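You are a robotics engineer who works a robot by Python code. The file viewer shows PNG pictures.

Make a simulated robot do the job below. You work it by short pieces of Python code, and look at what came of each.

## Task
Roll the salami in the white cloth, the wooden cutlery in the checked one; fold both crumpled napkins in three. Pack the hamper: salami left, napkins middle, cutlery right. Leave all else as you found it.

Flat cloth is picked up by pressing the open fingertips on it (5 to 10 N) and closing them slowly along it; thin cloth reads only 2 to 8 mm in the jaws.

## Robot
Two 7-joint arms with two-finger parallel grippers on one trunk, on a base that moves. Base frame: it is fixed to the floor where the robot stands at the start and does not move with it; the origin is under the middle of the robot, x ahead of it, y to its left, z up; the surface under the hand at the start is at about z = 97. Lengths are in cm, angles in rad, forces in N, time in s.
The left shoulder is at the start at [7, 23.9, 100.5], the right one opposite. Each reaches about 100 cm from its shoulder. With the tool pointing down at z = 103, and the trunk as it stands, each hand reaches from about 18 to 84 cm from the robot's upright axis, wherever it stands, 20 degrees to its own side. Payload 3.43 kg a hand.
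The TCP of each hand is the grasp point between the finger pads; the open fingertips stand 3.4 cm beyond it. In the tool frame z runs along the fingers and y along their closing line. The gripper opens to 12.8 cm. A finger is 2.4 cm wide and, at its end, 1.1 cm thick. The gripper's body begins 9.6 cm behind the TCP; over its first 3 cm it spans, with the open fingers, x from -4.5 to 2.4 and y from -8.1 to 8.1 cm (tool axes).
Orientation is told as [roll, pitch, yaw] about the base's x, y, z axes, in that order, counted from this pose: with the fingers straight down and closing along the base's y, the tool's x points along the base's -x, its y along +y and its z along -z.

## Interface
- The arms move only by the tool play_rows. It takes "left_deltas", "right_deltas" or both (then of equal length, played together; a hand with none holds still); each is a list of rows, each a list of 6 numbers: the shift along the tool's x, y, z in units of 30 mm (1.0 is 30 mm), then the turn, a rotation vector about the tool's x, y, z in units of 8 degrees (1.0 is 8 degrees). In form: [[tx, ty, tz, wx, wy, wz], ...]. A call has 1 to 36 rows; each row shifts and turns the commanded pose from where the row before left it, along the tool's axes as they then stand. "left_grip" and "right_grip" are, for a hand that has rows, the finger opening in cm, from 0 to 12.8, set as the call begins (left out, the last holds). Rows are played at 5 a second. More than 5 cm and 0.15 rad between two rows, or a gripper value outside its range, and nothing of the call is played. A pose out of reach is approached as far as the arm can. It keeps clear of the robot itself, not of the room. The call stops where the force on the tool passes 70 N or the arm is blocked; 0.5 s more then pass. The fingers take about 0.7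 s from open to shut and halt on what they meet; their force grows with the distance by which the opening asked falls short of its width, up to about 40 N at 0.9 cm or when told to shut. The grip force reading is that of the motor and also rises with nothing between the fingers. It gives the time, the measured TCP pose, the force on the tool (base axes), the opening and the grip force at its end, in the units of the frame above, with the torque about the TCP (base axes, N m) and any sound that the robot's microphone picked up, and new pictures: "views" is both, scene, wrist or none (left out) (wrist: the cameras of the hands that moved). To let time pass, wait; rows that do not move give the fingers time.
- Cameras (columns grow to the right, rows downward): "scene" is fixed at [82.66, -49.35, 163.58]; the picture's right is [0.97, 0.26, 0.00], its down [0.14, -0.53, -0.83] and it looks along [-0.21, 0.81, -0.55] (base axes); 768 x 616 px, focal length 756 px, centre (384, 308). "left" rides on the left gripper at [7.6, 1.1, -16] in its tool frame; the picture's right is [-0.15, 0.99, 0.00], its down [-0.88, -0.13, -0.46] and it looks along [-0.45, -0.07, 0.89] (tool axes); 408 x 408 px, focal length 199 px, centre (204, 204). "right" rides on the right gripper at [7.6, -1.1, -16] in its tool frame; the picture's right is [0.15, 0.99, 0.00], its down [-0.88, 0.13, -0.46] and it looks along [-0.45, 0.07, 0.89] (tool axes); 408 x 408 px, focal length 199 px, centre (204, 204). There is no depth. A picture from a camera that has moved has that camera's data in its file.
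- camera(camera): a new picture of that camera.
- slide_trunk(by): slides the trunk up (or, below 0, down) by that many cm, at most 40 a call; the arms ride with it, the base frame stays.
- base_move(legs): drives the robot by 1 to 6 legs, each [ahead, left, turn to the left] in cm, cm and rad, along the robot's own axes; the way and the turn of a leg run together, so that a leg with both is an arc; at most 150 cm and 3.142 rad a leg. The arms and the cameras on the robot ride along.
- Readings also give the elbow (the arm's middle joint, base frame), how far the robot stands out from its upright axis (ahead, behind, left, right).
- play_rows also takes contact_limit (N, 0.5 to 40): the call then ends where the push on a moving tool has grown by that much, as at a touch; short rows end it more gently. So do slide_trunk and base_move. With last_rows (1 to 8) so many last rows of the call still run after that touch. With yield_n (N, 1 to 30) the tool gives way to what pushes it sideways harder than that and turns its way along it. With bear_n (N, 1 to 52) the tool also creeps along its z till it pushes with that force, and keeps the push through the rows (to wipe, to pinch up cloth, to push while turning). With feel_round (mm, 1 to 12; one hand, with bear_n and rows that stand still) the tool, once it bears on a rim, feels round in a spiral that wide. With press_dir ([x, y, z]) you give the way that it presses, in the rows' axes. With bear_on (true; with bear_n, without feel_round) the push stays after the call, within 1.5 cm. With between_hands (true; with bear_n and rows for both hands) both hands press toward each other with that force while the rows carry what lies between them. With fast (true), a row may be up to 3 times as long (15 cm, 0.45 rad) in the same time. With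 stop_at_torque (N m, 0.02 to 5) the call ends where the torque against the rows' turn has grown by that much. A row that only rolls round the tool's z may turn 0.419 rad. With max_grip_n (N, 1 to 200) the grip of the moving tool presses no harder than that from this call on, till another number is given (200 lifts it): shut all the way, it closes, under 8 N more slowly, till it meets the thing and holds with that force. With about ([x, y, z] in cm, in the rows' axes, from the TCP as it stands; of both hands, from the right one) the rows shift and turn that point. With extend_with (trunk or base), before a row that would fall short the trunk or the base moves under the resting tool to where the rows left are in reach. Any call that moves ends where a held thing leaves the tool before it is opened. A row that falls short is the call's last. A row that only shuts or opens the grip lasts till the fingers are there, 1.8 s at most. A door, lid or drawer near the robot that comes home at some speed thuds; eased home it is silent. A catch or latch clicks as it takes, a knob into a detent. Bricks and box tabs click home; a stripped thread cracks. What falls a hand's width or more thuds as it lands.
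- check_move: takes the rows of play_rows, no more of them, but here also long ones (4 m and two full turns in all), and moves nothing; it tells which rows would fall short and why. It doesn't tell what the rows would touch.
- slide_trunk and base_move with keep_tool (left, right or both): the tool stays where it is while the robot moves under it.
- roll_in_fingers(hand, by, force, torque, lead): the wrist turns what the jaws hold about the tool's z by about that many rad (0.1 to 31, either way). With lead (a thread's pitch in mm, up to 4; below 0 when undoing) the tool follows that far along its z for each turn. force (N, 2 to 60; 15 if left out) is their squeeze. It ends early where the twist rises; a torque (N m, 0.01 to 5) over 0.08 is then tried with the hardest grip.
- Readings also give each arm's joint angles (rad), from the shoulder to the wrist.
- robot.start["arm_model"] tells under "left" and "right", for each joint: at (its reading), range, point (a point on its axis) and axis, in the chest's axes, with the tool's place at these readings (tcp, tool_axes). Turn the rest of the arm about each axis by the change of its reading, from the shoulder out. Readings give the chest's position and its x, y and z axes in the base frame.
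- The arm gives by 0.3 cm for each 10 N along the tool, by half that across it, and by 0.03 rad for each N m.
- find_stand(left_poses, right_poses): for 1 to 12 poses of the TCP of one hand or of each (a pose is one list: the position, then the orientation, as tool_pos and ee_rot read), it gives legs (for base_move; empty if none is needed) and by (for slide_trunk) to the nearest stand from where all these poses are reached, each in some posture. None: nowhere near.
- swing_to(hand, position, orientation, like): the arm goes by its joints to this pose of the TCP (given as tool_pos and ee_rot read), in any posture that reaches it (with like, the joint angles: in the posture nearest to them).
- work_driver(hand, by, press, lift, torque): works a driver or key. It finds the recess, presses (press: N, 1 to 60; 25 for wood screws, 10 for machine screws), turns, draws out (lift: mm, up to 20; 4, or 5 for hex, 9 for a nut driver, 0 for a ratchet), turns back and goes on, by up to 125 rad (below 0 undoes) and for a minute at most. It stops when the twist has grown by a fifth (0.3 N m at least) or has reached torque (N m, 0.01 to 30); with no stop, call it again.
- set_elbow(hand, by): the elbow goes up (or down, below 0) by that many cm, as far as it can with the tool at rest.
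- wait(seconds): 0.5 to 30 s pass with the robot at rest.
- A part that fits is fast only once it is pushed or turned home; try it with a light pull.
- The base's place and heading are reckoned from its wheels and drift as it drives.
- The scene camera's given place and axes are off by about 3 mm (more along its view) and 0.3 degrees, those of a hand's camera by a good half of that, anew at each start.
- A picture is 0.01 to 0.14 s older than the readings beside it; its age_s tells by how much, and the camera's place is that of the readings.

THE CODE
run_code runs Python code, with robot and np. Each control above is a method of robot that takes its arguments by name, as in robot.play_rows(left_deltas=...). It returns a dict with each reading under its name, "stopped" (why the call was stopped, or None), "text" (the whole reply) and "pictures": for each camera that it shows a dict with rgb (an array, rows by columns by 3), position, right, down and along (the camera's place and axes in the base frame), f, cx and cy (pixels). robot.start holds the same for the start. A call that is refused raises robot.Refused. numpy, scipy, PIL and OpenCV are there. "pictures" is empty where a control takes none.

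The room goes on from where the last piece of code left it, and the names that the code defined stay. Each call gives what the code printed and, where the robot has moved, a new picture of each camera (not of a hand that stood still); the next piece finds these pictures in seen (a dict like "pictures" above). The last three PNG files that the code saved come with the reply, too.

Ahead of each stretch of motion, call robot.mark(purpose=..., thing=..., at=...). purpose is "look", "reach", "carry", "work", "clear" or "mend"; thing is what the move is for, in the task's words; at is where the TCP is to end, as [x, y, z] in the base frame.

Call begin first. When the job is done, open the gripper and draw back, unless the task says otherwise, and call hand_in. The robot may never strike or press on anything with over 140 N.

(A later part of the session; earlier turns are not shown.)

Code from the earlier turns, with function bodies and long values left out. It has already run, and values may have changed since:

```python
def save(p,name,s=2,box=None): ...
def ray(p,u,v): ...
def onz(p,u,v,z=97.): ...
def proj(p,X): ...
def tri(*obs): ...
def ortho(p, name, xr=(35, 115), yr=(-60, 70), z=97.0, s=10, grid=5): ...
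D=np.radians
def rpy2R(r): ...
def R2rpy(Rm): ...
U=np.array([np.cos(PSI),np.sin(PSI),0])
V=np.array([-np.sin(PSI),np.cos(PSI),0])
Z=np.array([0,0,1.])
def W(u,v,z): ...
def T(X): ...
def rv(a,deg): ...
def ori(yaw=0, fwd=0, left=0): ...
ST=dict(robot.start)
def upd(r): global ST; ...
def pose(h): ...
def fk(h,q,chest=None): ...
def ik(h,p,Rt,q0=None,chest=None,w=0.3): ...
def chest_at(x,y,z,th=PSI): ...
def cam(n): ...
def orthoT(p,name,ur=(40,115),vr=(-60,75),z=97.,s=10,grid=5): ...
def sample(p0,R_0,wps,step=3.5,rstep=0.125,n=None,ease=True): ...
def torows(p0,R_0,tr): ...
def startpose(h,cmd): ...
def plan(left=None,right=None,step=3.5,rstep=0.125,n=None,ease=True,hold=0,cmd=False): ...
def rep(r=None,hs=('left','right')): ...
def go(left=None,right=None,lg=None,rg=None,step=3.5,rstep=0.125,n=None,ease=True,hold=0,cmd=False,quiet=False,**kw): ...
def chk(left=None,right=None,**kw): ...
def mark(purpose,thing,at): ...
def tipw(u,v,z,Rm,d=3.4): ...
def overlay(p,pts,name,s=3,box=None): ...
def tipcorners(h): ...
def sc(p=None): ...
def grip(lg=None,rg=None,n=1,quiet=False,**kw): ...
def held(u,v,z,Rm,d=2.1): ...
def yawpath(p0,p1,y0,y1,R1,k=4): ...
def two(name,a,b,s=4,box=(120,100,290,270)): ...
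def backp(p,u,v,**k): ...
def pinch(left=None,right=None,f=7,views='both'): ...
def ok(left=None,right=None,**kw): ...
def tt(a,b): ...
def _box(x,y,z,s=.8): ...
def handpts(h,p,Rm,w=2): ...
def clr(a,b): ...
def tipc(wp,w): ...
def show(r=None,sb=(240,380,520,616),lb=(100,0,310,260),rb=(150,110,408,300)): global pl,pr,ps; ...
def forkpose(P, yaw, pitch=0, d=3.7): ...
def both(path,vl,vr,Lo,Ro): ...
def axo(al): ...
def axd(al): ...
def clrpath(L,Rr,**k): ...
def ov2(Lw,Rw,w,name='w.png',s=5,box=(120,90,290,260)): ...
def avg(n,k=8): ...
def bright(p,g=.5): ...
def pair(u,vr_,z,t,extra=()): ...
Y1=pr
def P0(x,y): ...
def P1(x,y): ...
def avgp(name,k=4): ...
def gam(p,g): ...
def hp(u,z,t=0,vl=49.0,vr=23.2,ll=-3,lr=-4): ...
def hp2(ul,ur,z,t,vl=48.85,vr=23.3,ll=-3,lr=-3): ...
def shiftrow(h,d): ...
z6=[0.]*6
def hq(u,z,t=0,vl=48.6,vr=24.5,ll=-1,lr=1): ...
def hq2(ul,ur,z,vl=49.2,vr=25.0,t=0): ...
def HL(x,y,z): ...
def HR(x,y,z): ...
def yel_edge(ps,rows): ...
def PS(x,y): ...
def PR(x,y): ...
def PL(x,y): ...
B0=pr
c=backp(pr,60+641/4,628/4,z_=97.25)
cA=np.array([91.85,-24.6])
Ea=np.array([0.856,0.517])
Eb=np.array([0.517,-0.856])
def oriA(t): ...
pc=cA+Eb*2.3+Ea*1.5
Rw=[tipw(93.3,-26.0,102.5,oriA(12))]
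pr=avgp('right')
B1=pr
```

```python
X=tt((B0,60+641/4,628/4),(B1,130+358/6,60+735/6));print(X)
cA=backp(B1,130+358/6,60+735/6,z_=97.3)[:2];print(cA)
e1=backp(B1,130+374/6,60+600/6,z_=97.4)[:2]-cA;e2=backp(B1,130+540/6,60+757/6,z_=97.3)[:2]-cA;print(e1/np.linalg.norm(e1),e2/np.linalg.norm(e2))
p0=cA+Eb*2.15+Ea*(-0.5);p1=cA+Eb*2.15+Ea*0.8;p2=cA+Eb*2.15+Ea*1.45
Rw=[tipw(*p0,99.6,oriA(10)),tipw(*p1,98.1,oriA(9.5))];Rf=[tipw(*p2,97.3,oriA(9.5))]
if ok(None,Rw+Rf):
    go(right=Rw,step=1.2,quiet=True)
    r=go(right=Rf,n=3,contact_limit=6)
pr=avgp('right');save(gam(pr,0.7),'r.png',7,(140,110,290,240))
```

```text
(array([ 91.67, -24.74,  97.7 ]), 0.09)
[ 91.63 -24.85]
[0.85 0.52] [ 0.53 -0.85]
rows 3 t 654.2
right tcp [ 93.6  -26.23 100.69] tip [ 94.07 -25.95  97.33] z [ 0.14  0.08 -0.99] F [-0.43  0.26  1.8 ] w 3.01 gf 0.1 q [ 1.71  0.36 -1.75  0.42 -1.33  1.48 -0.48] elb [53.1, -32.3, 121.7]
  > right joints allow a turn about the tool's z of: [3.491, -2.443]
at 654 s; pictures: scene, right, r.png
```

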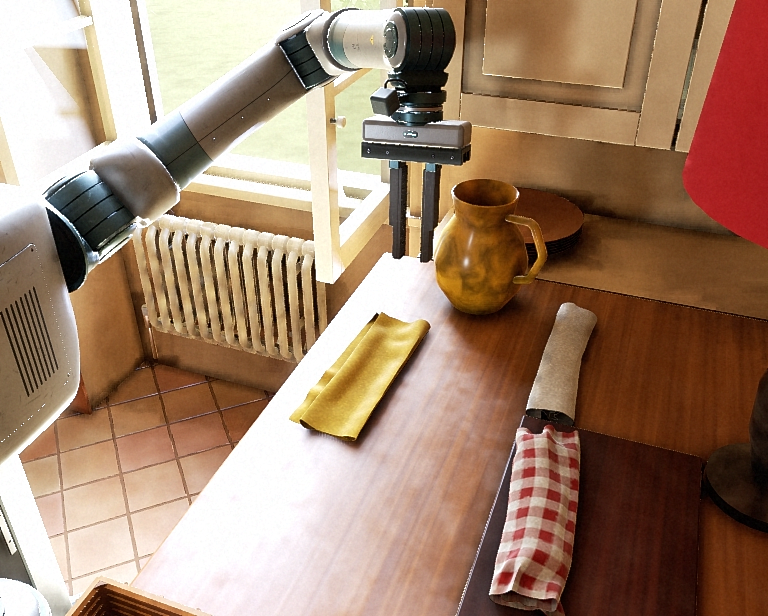

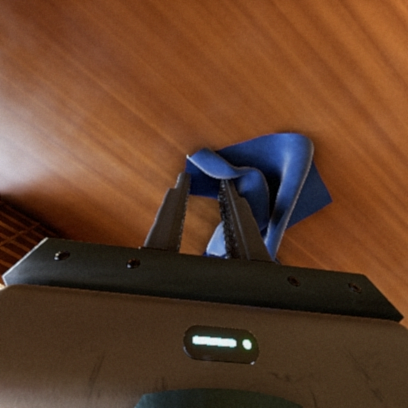

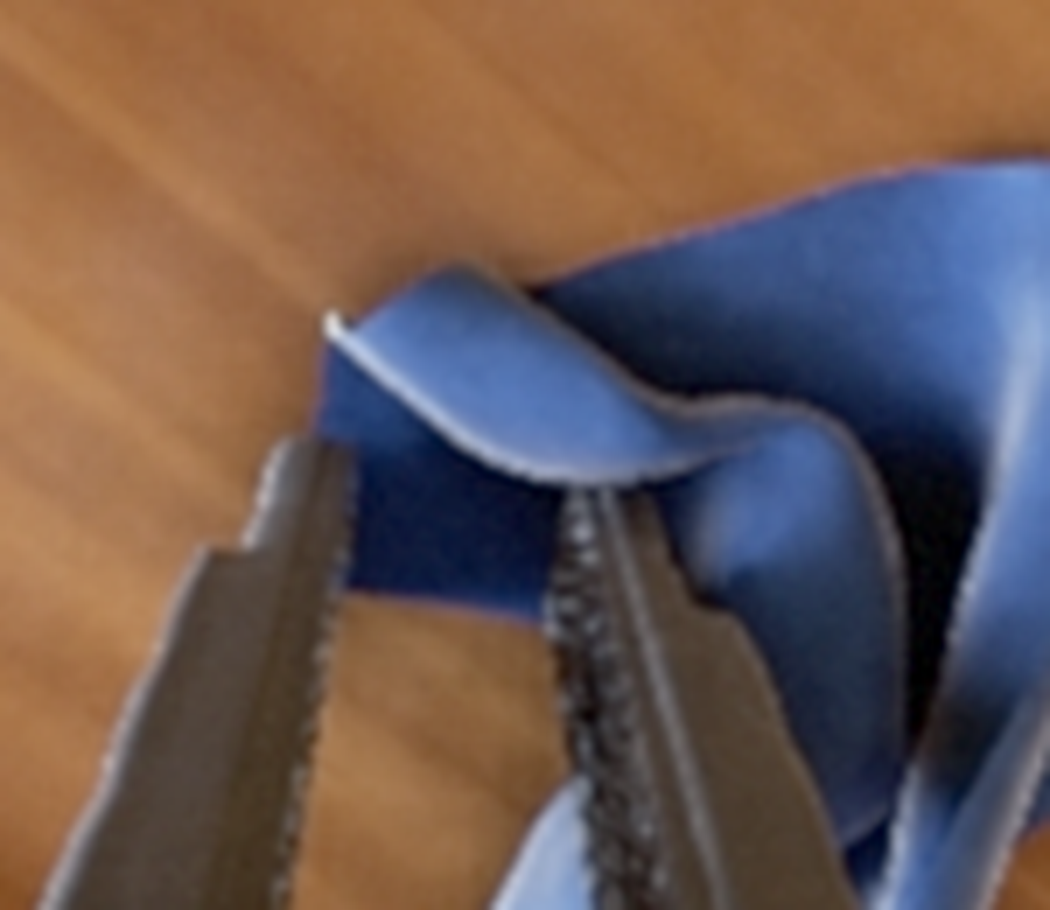

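```python
r=upd(robot.play_rows(right_deltas=[z6]*2,bear_n=9));rep(None,['right'])
r=grip(rg=0,n=7,max_grip_n=7,bear_n=9)
pr=avgp('right');save(gam(pr,0.7),'r.png',7,(140,110,290,240))
```

```text
right tcp [ 93.58 -26.21 100.66] tip [ 94.06 -25.94  97.3 ] z [ 0.14  0.08 -0.99] F [ 0.35 -0.47  7.7 ] w 3.0 gf 0.0 q [ 1.7   0.36 -1.75  0.43 -1.33  1.48 -0.48] elb [53.1, -32.3, 121.7]
right tcp [ 93.59 -26.16 100.66] tip [ 94.07 -25.89  97.3 ] z [ 0.14  0.08 -0.99] F [ 0.11 -0.09  8.8 ] w 0.0 gf 15.8 q [ 1.7   0.36 -1.75  0.42 -1.33  1.48 -0.48] elb [53.2, -32.2, 121.7]
  > left_mean force: [-0.64, -0.76, 0.08]
  > right_mean force: [0.04, 0.2, 9.55]
  > right joints allow a turn about the tool's z of: [3.491, -2.443]
at 658 s; pictures: scene, right, r.png
```

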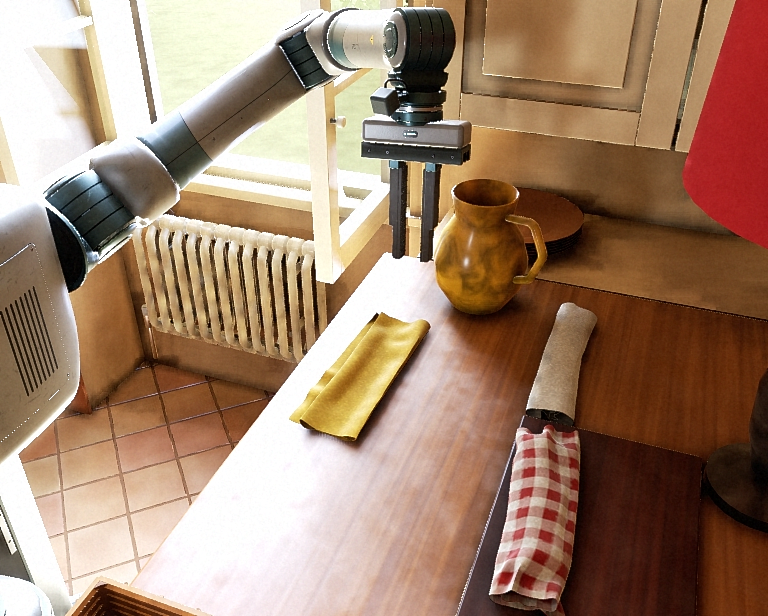

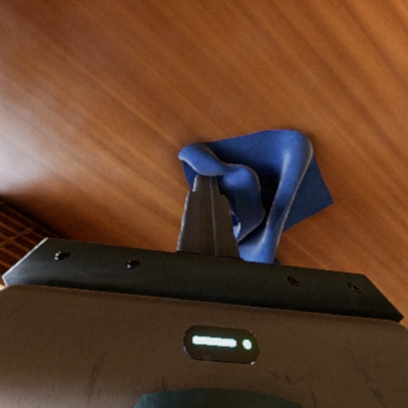

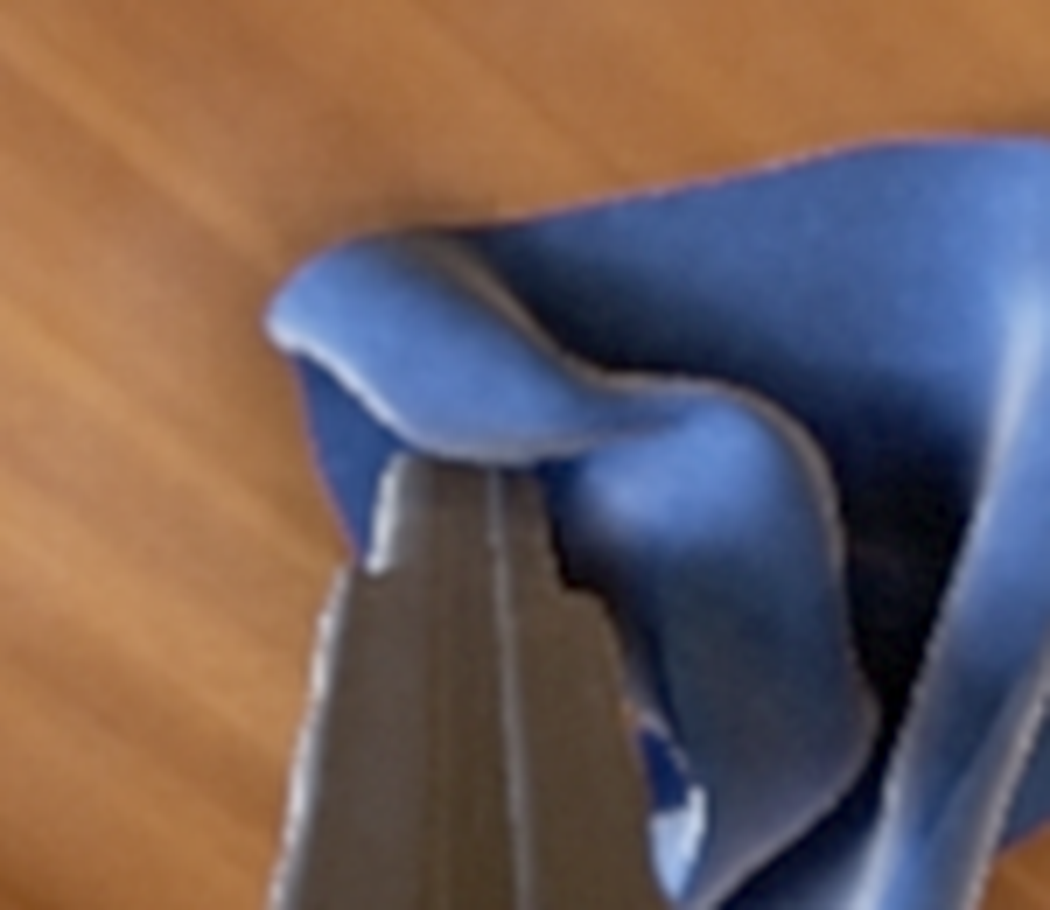

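```python
Rw=[tipw(88.8,-26.2,97.22,oriA(3))]
mark('mend','blue napkin corner',Rw[0][0])
r=go(right=Rw,n=7,bear_n=6)
r=go(right=[tipw(88.6,-26.2,99.3,oriA(0))],n=3,quiet=True)
r=grip(rg=3.3,n=2)
pr=avgp('right');save(gam(pr,0.7),'r.png',7,(140,90,290,240))
orthoT(gam(pr,0.75),'o.png',(82,100),(-36,-18),97.3,45,2)
```

```text
rows 7 t 660.0
right tcp [ 88.64 -26.29 100.59] tip [ 88.8 -26.2  97.2] z [ 0.05  0.03 -1.  ] F [1.79 0.18 6.5 ] w 0.0 gf 15.9 q [ 1.75  0.51 -1.78  0.78 -1.36  1.54 -0.28] elb [50.2, -37.8, 123.0]
  > right joints allow a turn about the tool's z of: [3.316, -2.618]
right tcp [ 88.62 -26.34 102.39] tip [ 88.6  -26.32  98.99] z [-0.01  0.01 -1.  ] F [-0.72  0.13  0.6 ] w 3.3 gf 0.1 q [ 1.76  0.44 -1.79  0.65 -1.35  1.63 -0.35] elb [51.4, -35.3, 123.8]
  > left_mean force: [-1.06, -0.69, 0.08]
  > right_mean force: [-0.59, 0.04, 0.58]
  > right joints allow a turn about the tool's z of: [3.316, -2.618]
at 662 s; pictures: scene, right, r.png, o.png
```

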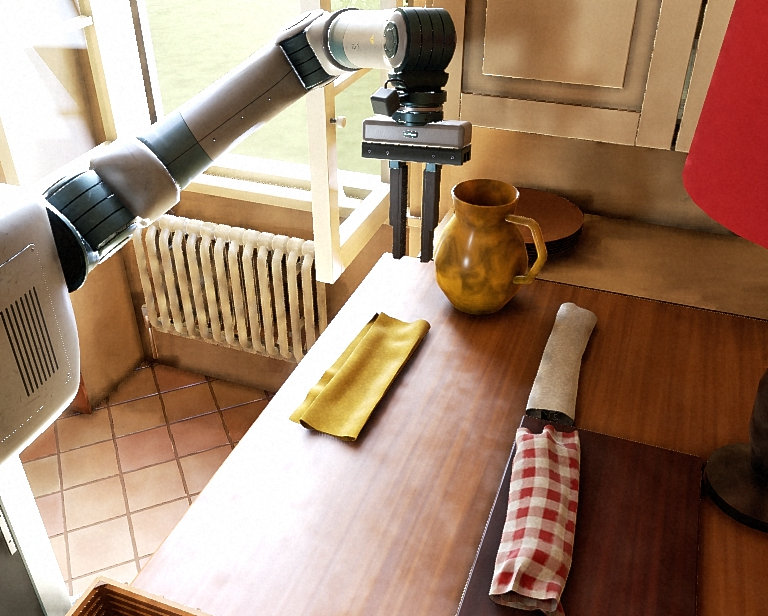

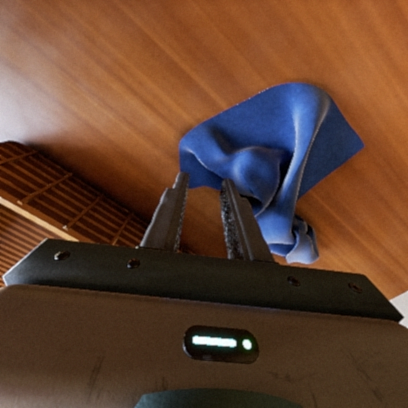

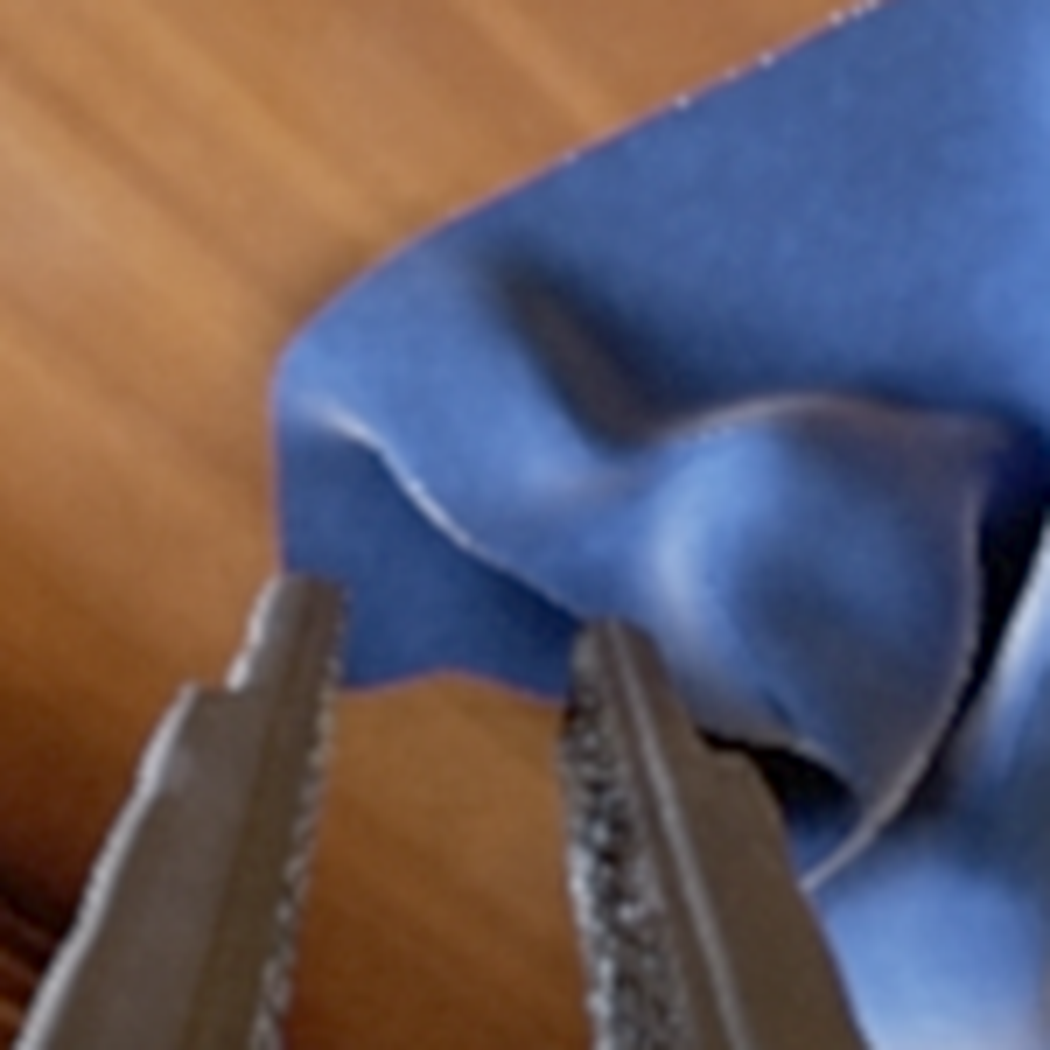

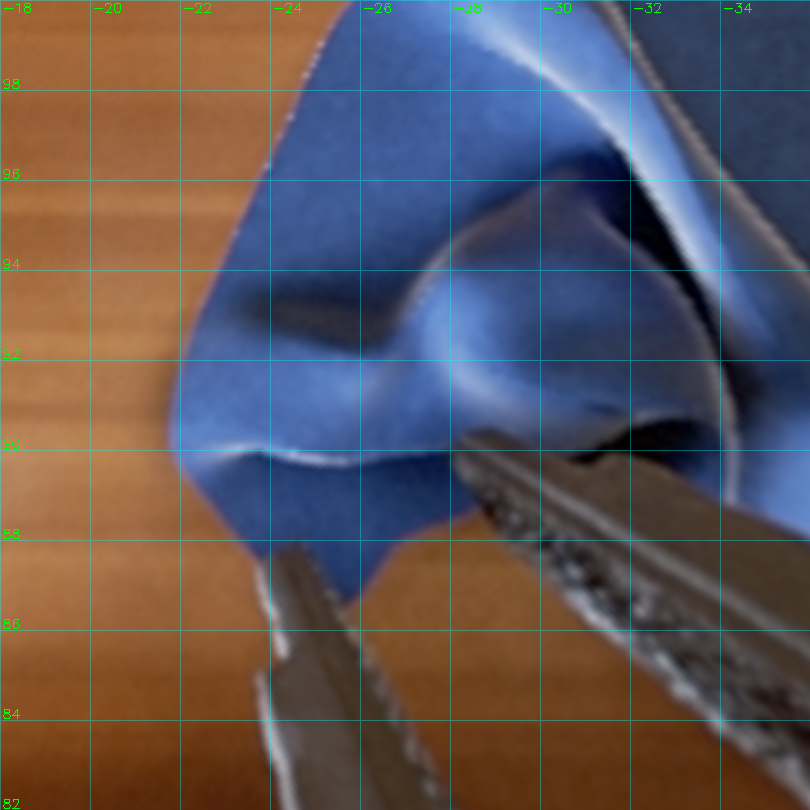

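```python
oA2=ori(-142,0,0)
r=go(right=[tipw(88.2,-26.4,98.2,oA2),tipw(88.35,-26.3,97.2,oA2)],n=4,contact_limit=6,quiet=True)
r=upd(robot.play_rows(right_deltas=[z6]*2,bear_n=9));rep(None,['right'])
pr=avgp('right');save(gam(pr,0.7),'r0.png',7,(140,110,290,240))
r=grip(rg=0,n=7,max_grip_n=7,bear_n=9)
pr=avgp('right');save(gam(pr,0.7),'r.png',7,(140,110,290,240))
```

```text
right tcp [ 88.3  -26.29 100.54] tip [ 88.31 -26.3   97.14] z [ 0. -0. -1.] F [-0.41  0.06  6.2 ] w 3.29 gf 0.1 q [ 1.75  0.47 -1.79  0.73 -1.37  1.59 -0.42] elb [50.9, -36.5, 123.0]
right tcp [ 88.27 -26.26 100.53] tip [ 88.28 -26.26  97.13] z [ 0.  0. -1.] F [-1.53  1.25  8.3 ] w 0.23 gf 9.8 q [ 1.74  0.47 -1.79  0.72 -1.37  1.59 -0.42] elb [50.9, -36.5, 122.9]
  > left_mean force: [-0.79, -1.02, -0.07]
  > right_mean force: [-0.93, 0.6, 8.86]
  > right joints allow a turn about the tool's z of: [3.491, -2.443]
at 668 s; pictures: scene, right, r0.png, r.png
```

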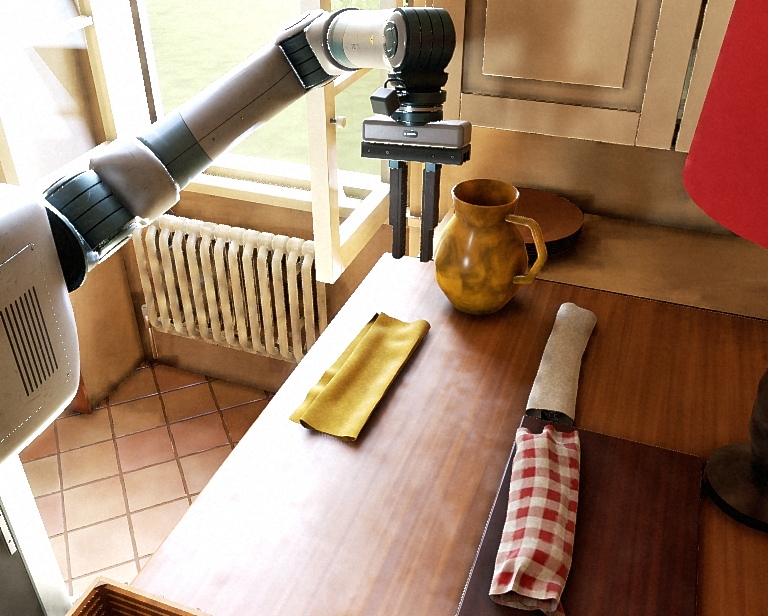

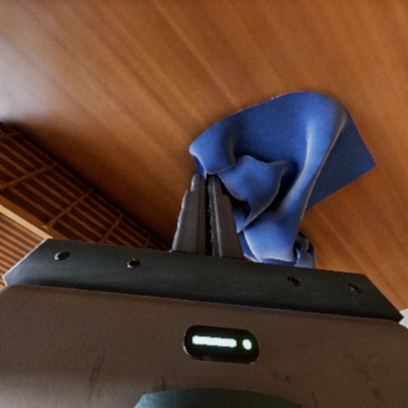

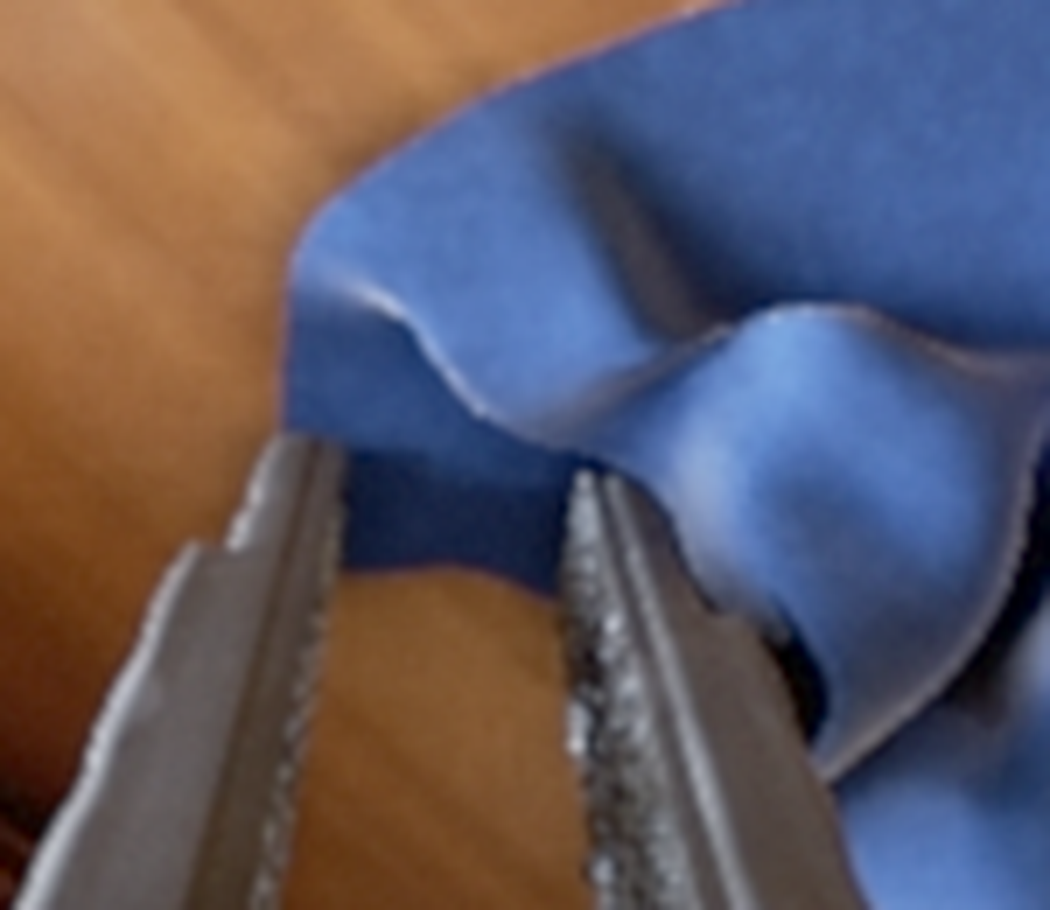

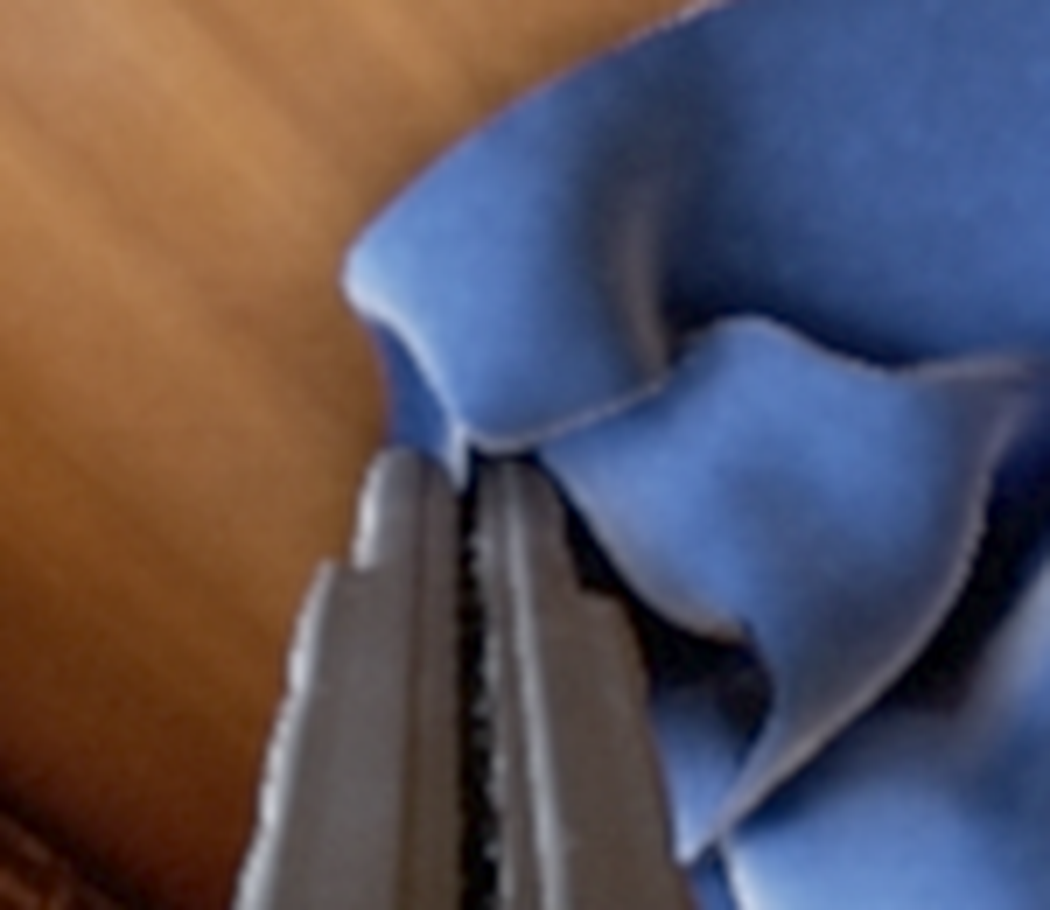

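```python
Rw=[tipw(89,-27.5,104,ori(-138,10,0)),tipw(88,-28,120,ori(-125,26,0)),tipw(84,-26,134,ori(-110,38,0)),tipw(76,-17,141,ori(-100,36,3)),tipw(64,5,139,ori(-90,20,5))]
mark('carry','blue napkin',Rw[-1][0])
if ok(None,Rw):
    r=go(right=Rw,rg=0,max_grip_n=22,step=3.5)
    r=upd(robot.wait(seconds=1.0))
ps=sc(cam('scene'));pr=cam('right')
save(gam(ps,0.6),'s.png',4,(230,150,420,520));save(gam(pr,0.8),'r.png',6,(110,70,270,210))
```

```text
rows 24 t 673.4
right tcp [ 63.01   4.94 141.71] tip [ 64.16   5.21 138.52] z [ 0.34  0.08 -0.94] F [-0.43  0.26  1.1 ] w 0.22 gf 19.2 q [ 2.41  0.31 -1.5   1.36 -1.11  1.8  -0.41] elb [40.3, -28.7, 147.9]
  > right joints allow a turn about the tool's z of: [4.014, -2.618]
at 675 s; pictures: scene, right, s.png, r.png
```

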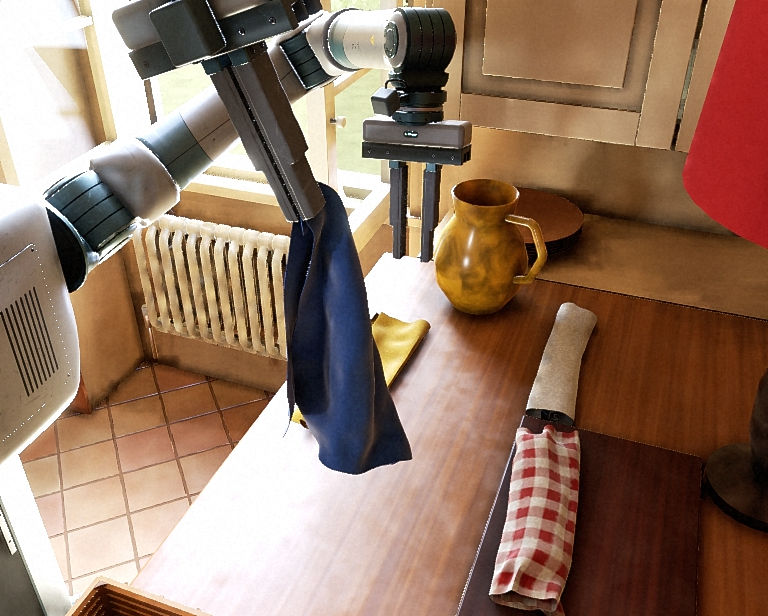

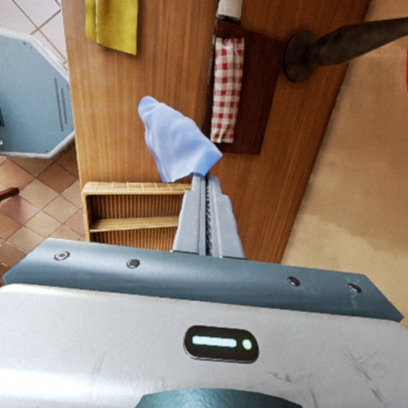

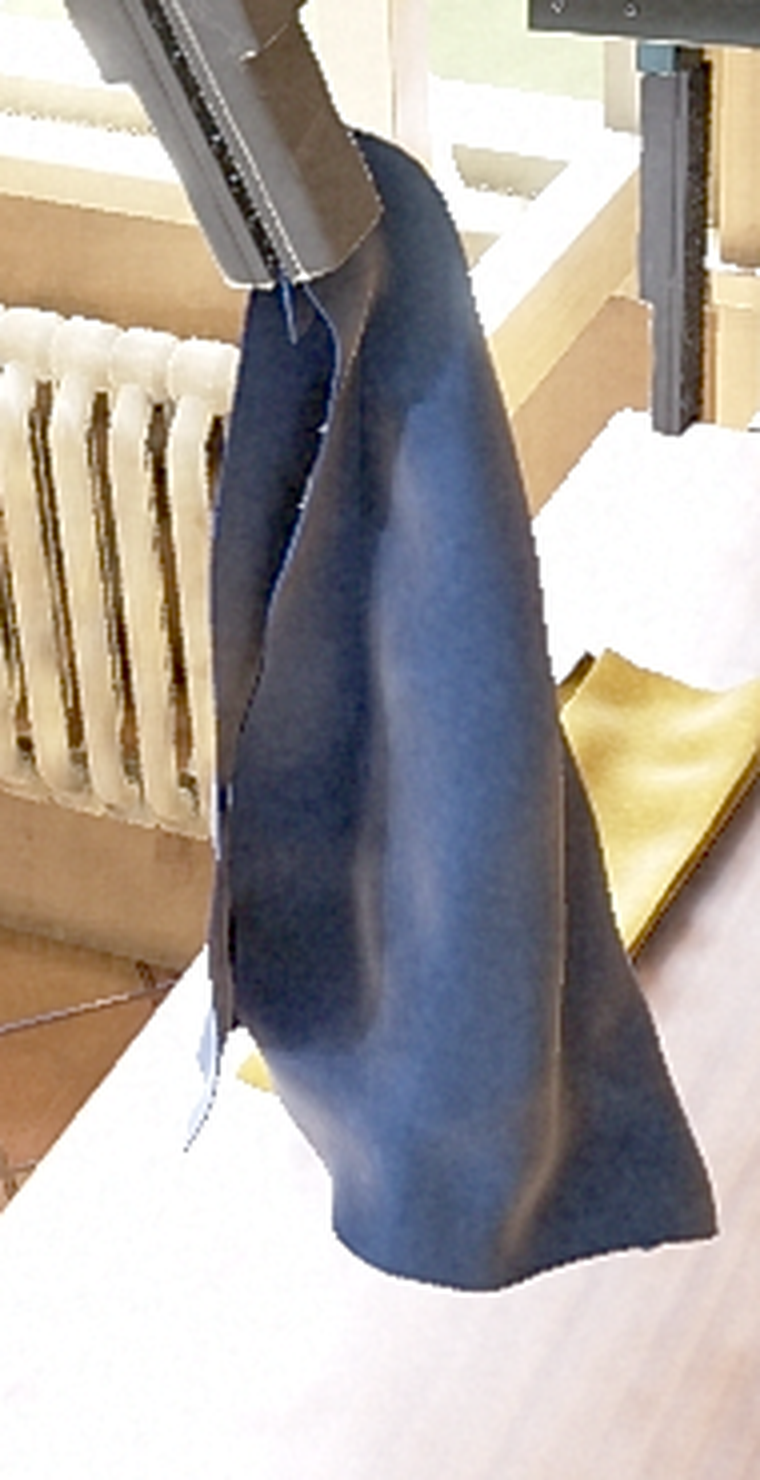

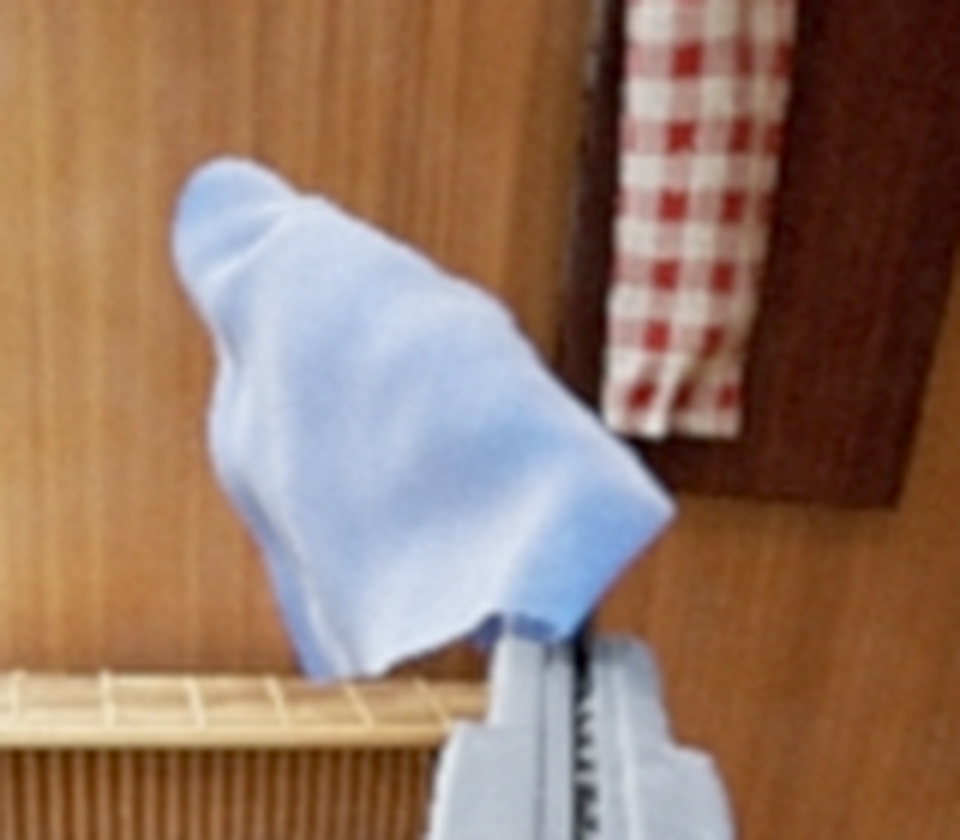

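```python
import time
ps=sc(cam('scene'));pr=cam('right')
save(gam(ps,0.6),'s.png',4,(230,150,420,520));save(gam(pr,0.8),'r.png',6,(110,70,270,210))
print(tt((ps,276.3,437.5),(pr,163.3,183.3)))
print('D',[backp(ps,230+232/4,150+1030/4,v_=v).round(1) for v in (2,5,8)])
print('C',[backp(ps,230+717/4,150+1237/4,v_=v).round(1) for v in (5,8,11,14)])
print(ST.keys())
```

```text
(array([ 63.3 ,  -0.54, 120.37]), 0.04)
D [array([ 63.2,   2. , 121.5]), array([ 61.4,   5. , 118.5]), array([ 59.7,   8. , 115.6])]
C [array([ 73. ,   5. , 116.2]), array([ 72.1,   8. , 113. ]), array([ 71.1,  11. , 109.9]), array([ 70.1,  14. , 106.8])]
dict_keys(['stopped', 'text', 't', 'left_tool_pos', 'left_ee_rot', 'left_force', 'left_wrist_torque', 'left_gripper_width', 'left_grasp_force', 'left_joint angles', 'left_elbow', 'right_tool_pos', 'right_ee_rot', 'right_force', 'right_wrist_torque', 'right_gripper_width', 'right_grasp_force', 'right_joint angles', 'right_elbow', 'trunk travel left (down, up)', 'robot x, y, heading', 'stands out', 'chest position', 'chest axes', 'pictures', 'arm_model', "left joints allow a turn about the tool's z of", 'left_mean force', 'right_mean force', "right joints allow a turn about the tool's z of", 'stopped in row 6 (left hand)', 'right hand out of reach, approached as far as the arm can', 'stopped in row 14 (right hand)', 'stopped in row 7 (left hand)', 'stopped in row 8 (left hand)', 'stopped in row 4 (left hand)', 'stopped in row 6 (right hand)'])
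at 677 s; pictures: s.png, r.png
```

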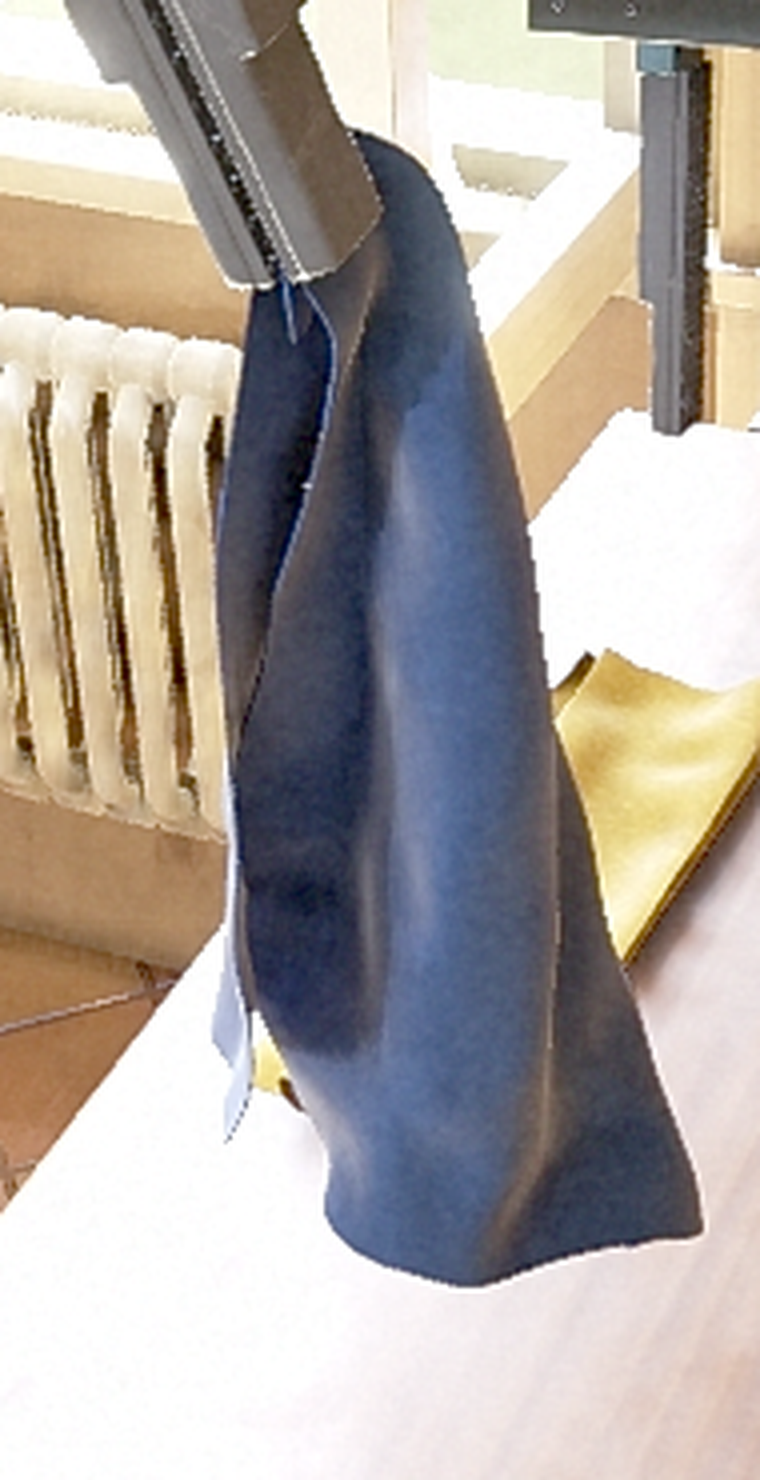

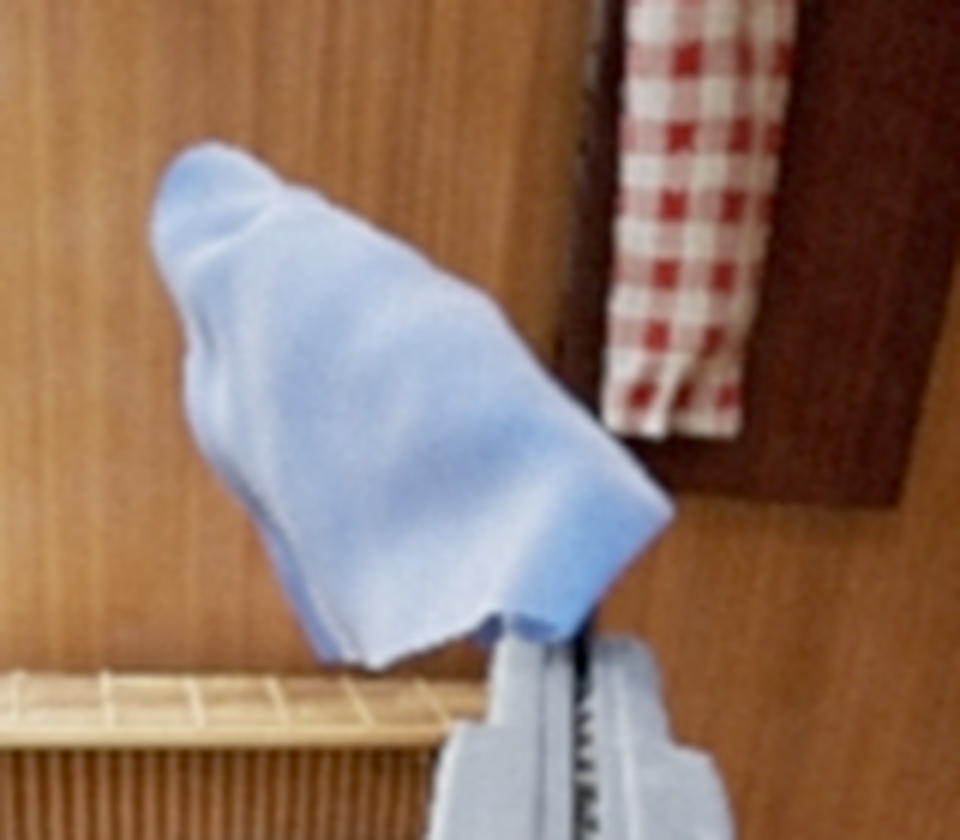

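```python
def side(az,beta):
    # fingers point along table azimuth az (deg from +u), beta below level; camera (tool +x) on top
    d=np.cos(D(az))*U+np.sin(D(az))*V;zz=np.cos(D(beta))*d-np.sin(D(beta))*Z
    xx=np.sin(D(beta))*d+np.cos(D(beta))*Z
    return np.column_stack([xx,np.cross(zz,xx),zz])
for az,be in ((-55,30),(-55,40),(-65,35),(-45,30)):
    Rm=side(az,be);tgt=tipw(63,7,112,Rm);pre=(tgt[0]-Rm[:,2]*11,Rm)
    out,hs=plan([pre,tgt],None,3.5,0.13)
    t=robot.check_move(**out)
    print(az,be,len(out['left_deltas']),t['text'][:300])
```

```text
-55 30 13 every row is in reach
-55 40 13 every row is in reach
-65 35 12 every row is in reach
-45 30 14 left hand would fall short: row 9, 10 (row 9: joint 4 at its end (1 is at the shoulder); short by 1.7 cm and 0.087 rad; another posture of the arm reaches the last pose; with extend_with the robot looks for a place from which the rows are in reach)
at 677 s; pictures: scene
```

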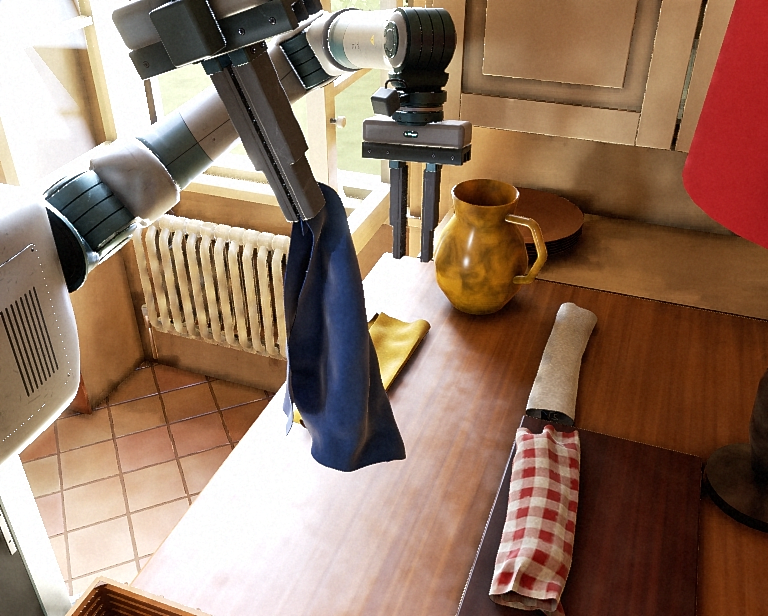

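```python
oRt=ori(-240,-8,-6)
Rw=[tipw(65,4,137,ori(-140,12,-5)),tipw(66,3,134,ori(-190,0,-10)),tipw(66,2,131.5,oRt)]
Rm=side(-60,30);tgt=tipw(63,7,112,Rm);Lw=[(tgt[0]-Rm[:,2]*12,Rm)]
print(clr(Lw[-1],Rw[-1]),clr(tgt,Rw[-1]))
mark('reach','blue napkin second corner',tgt[0])
def two_paths(Lw,Rw,n):
    return dict(left_deltas=torows(*pose('left'),sample(*pose('left'),Lw,n=n)),right_deltas=torows(*pose('right'),sample(*pose('right'),Rw,n=n)))
a=two_paths(Lw,Rw,28)
print(np.abs(np.linalg.norm(np.array(a['right_deltas'])[:,3:],axis=1)).max()*np.radians(8),robot.check_move(**a)['text'])
```

```text
18.392004068654305 14.326950626526495
0.09866544938197525 every row is in reach
at 677 s; pictures: scene
```

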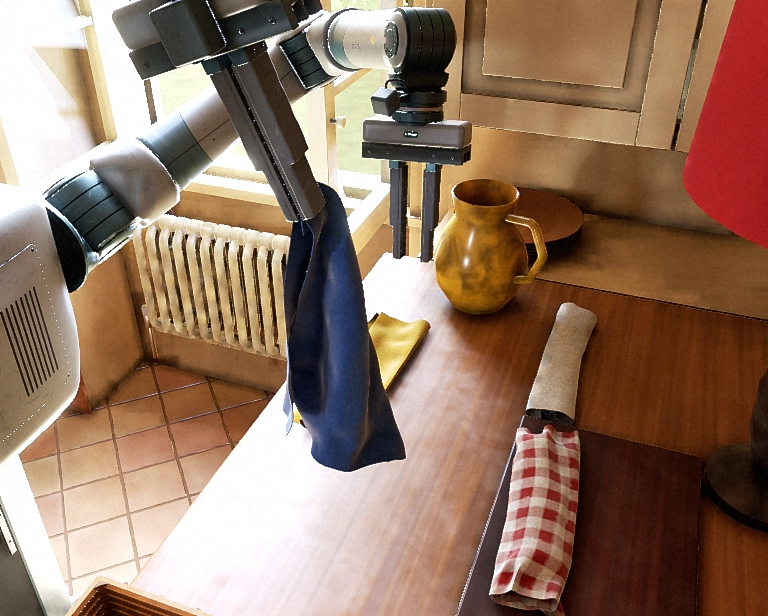

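```python
r=upd(robot.play_rows(**a,left_grip=5.0));rep(r,['left','right'])
r=upd(robot.wait(seconds=1.5))
ps=sc(cam('scene'));pr=cam('right');pl=cam('left')
save(gam(ps,0.6),'s.png',3.5,(200,200,460,560));save(gam(pl,0.8),'l.png',4,(80,60,330,290))
```

```text
left tcp [ 56.28  18.47 119.7 ] tip [ 57.74  15.92 117.99] z [ 0.43 -0.75 -0.5 ] F [ 0.  -1.   1.6] w 5.02 gf 0.0 q [ 2.29  1.01 -1.89  2.43 -1.61  0.53  0.59] elb [41.5, 64.2, 132.6]
right tcp [ 66.47   2.25 134.86] tip [ 66.     1.88 131.51] z [-0.14 -0.11 -0.98] F [-0.64  0.34  1.  ] w 0.22 gf 18.3 q [ 2.5   0.06 -2.23  0.98 -0.53  1.91  1.72] elb [40.9, -18.8, 149.8]
  > left joints allow a turn about the tool's z of: [3.491, -2.443]
  > right joints allow a turn about the tool's z of: [1.396, -4.712]
at 686 s; pictures: scene, right, left, s.png, l.png
```

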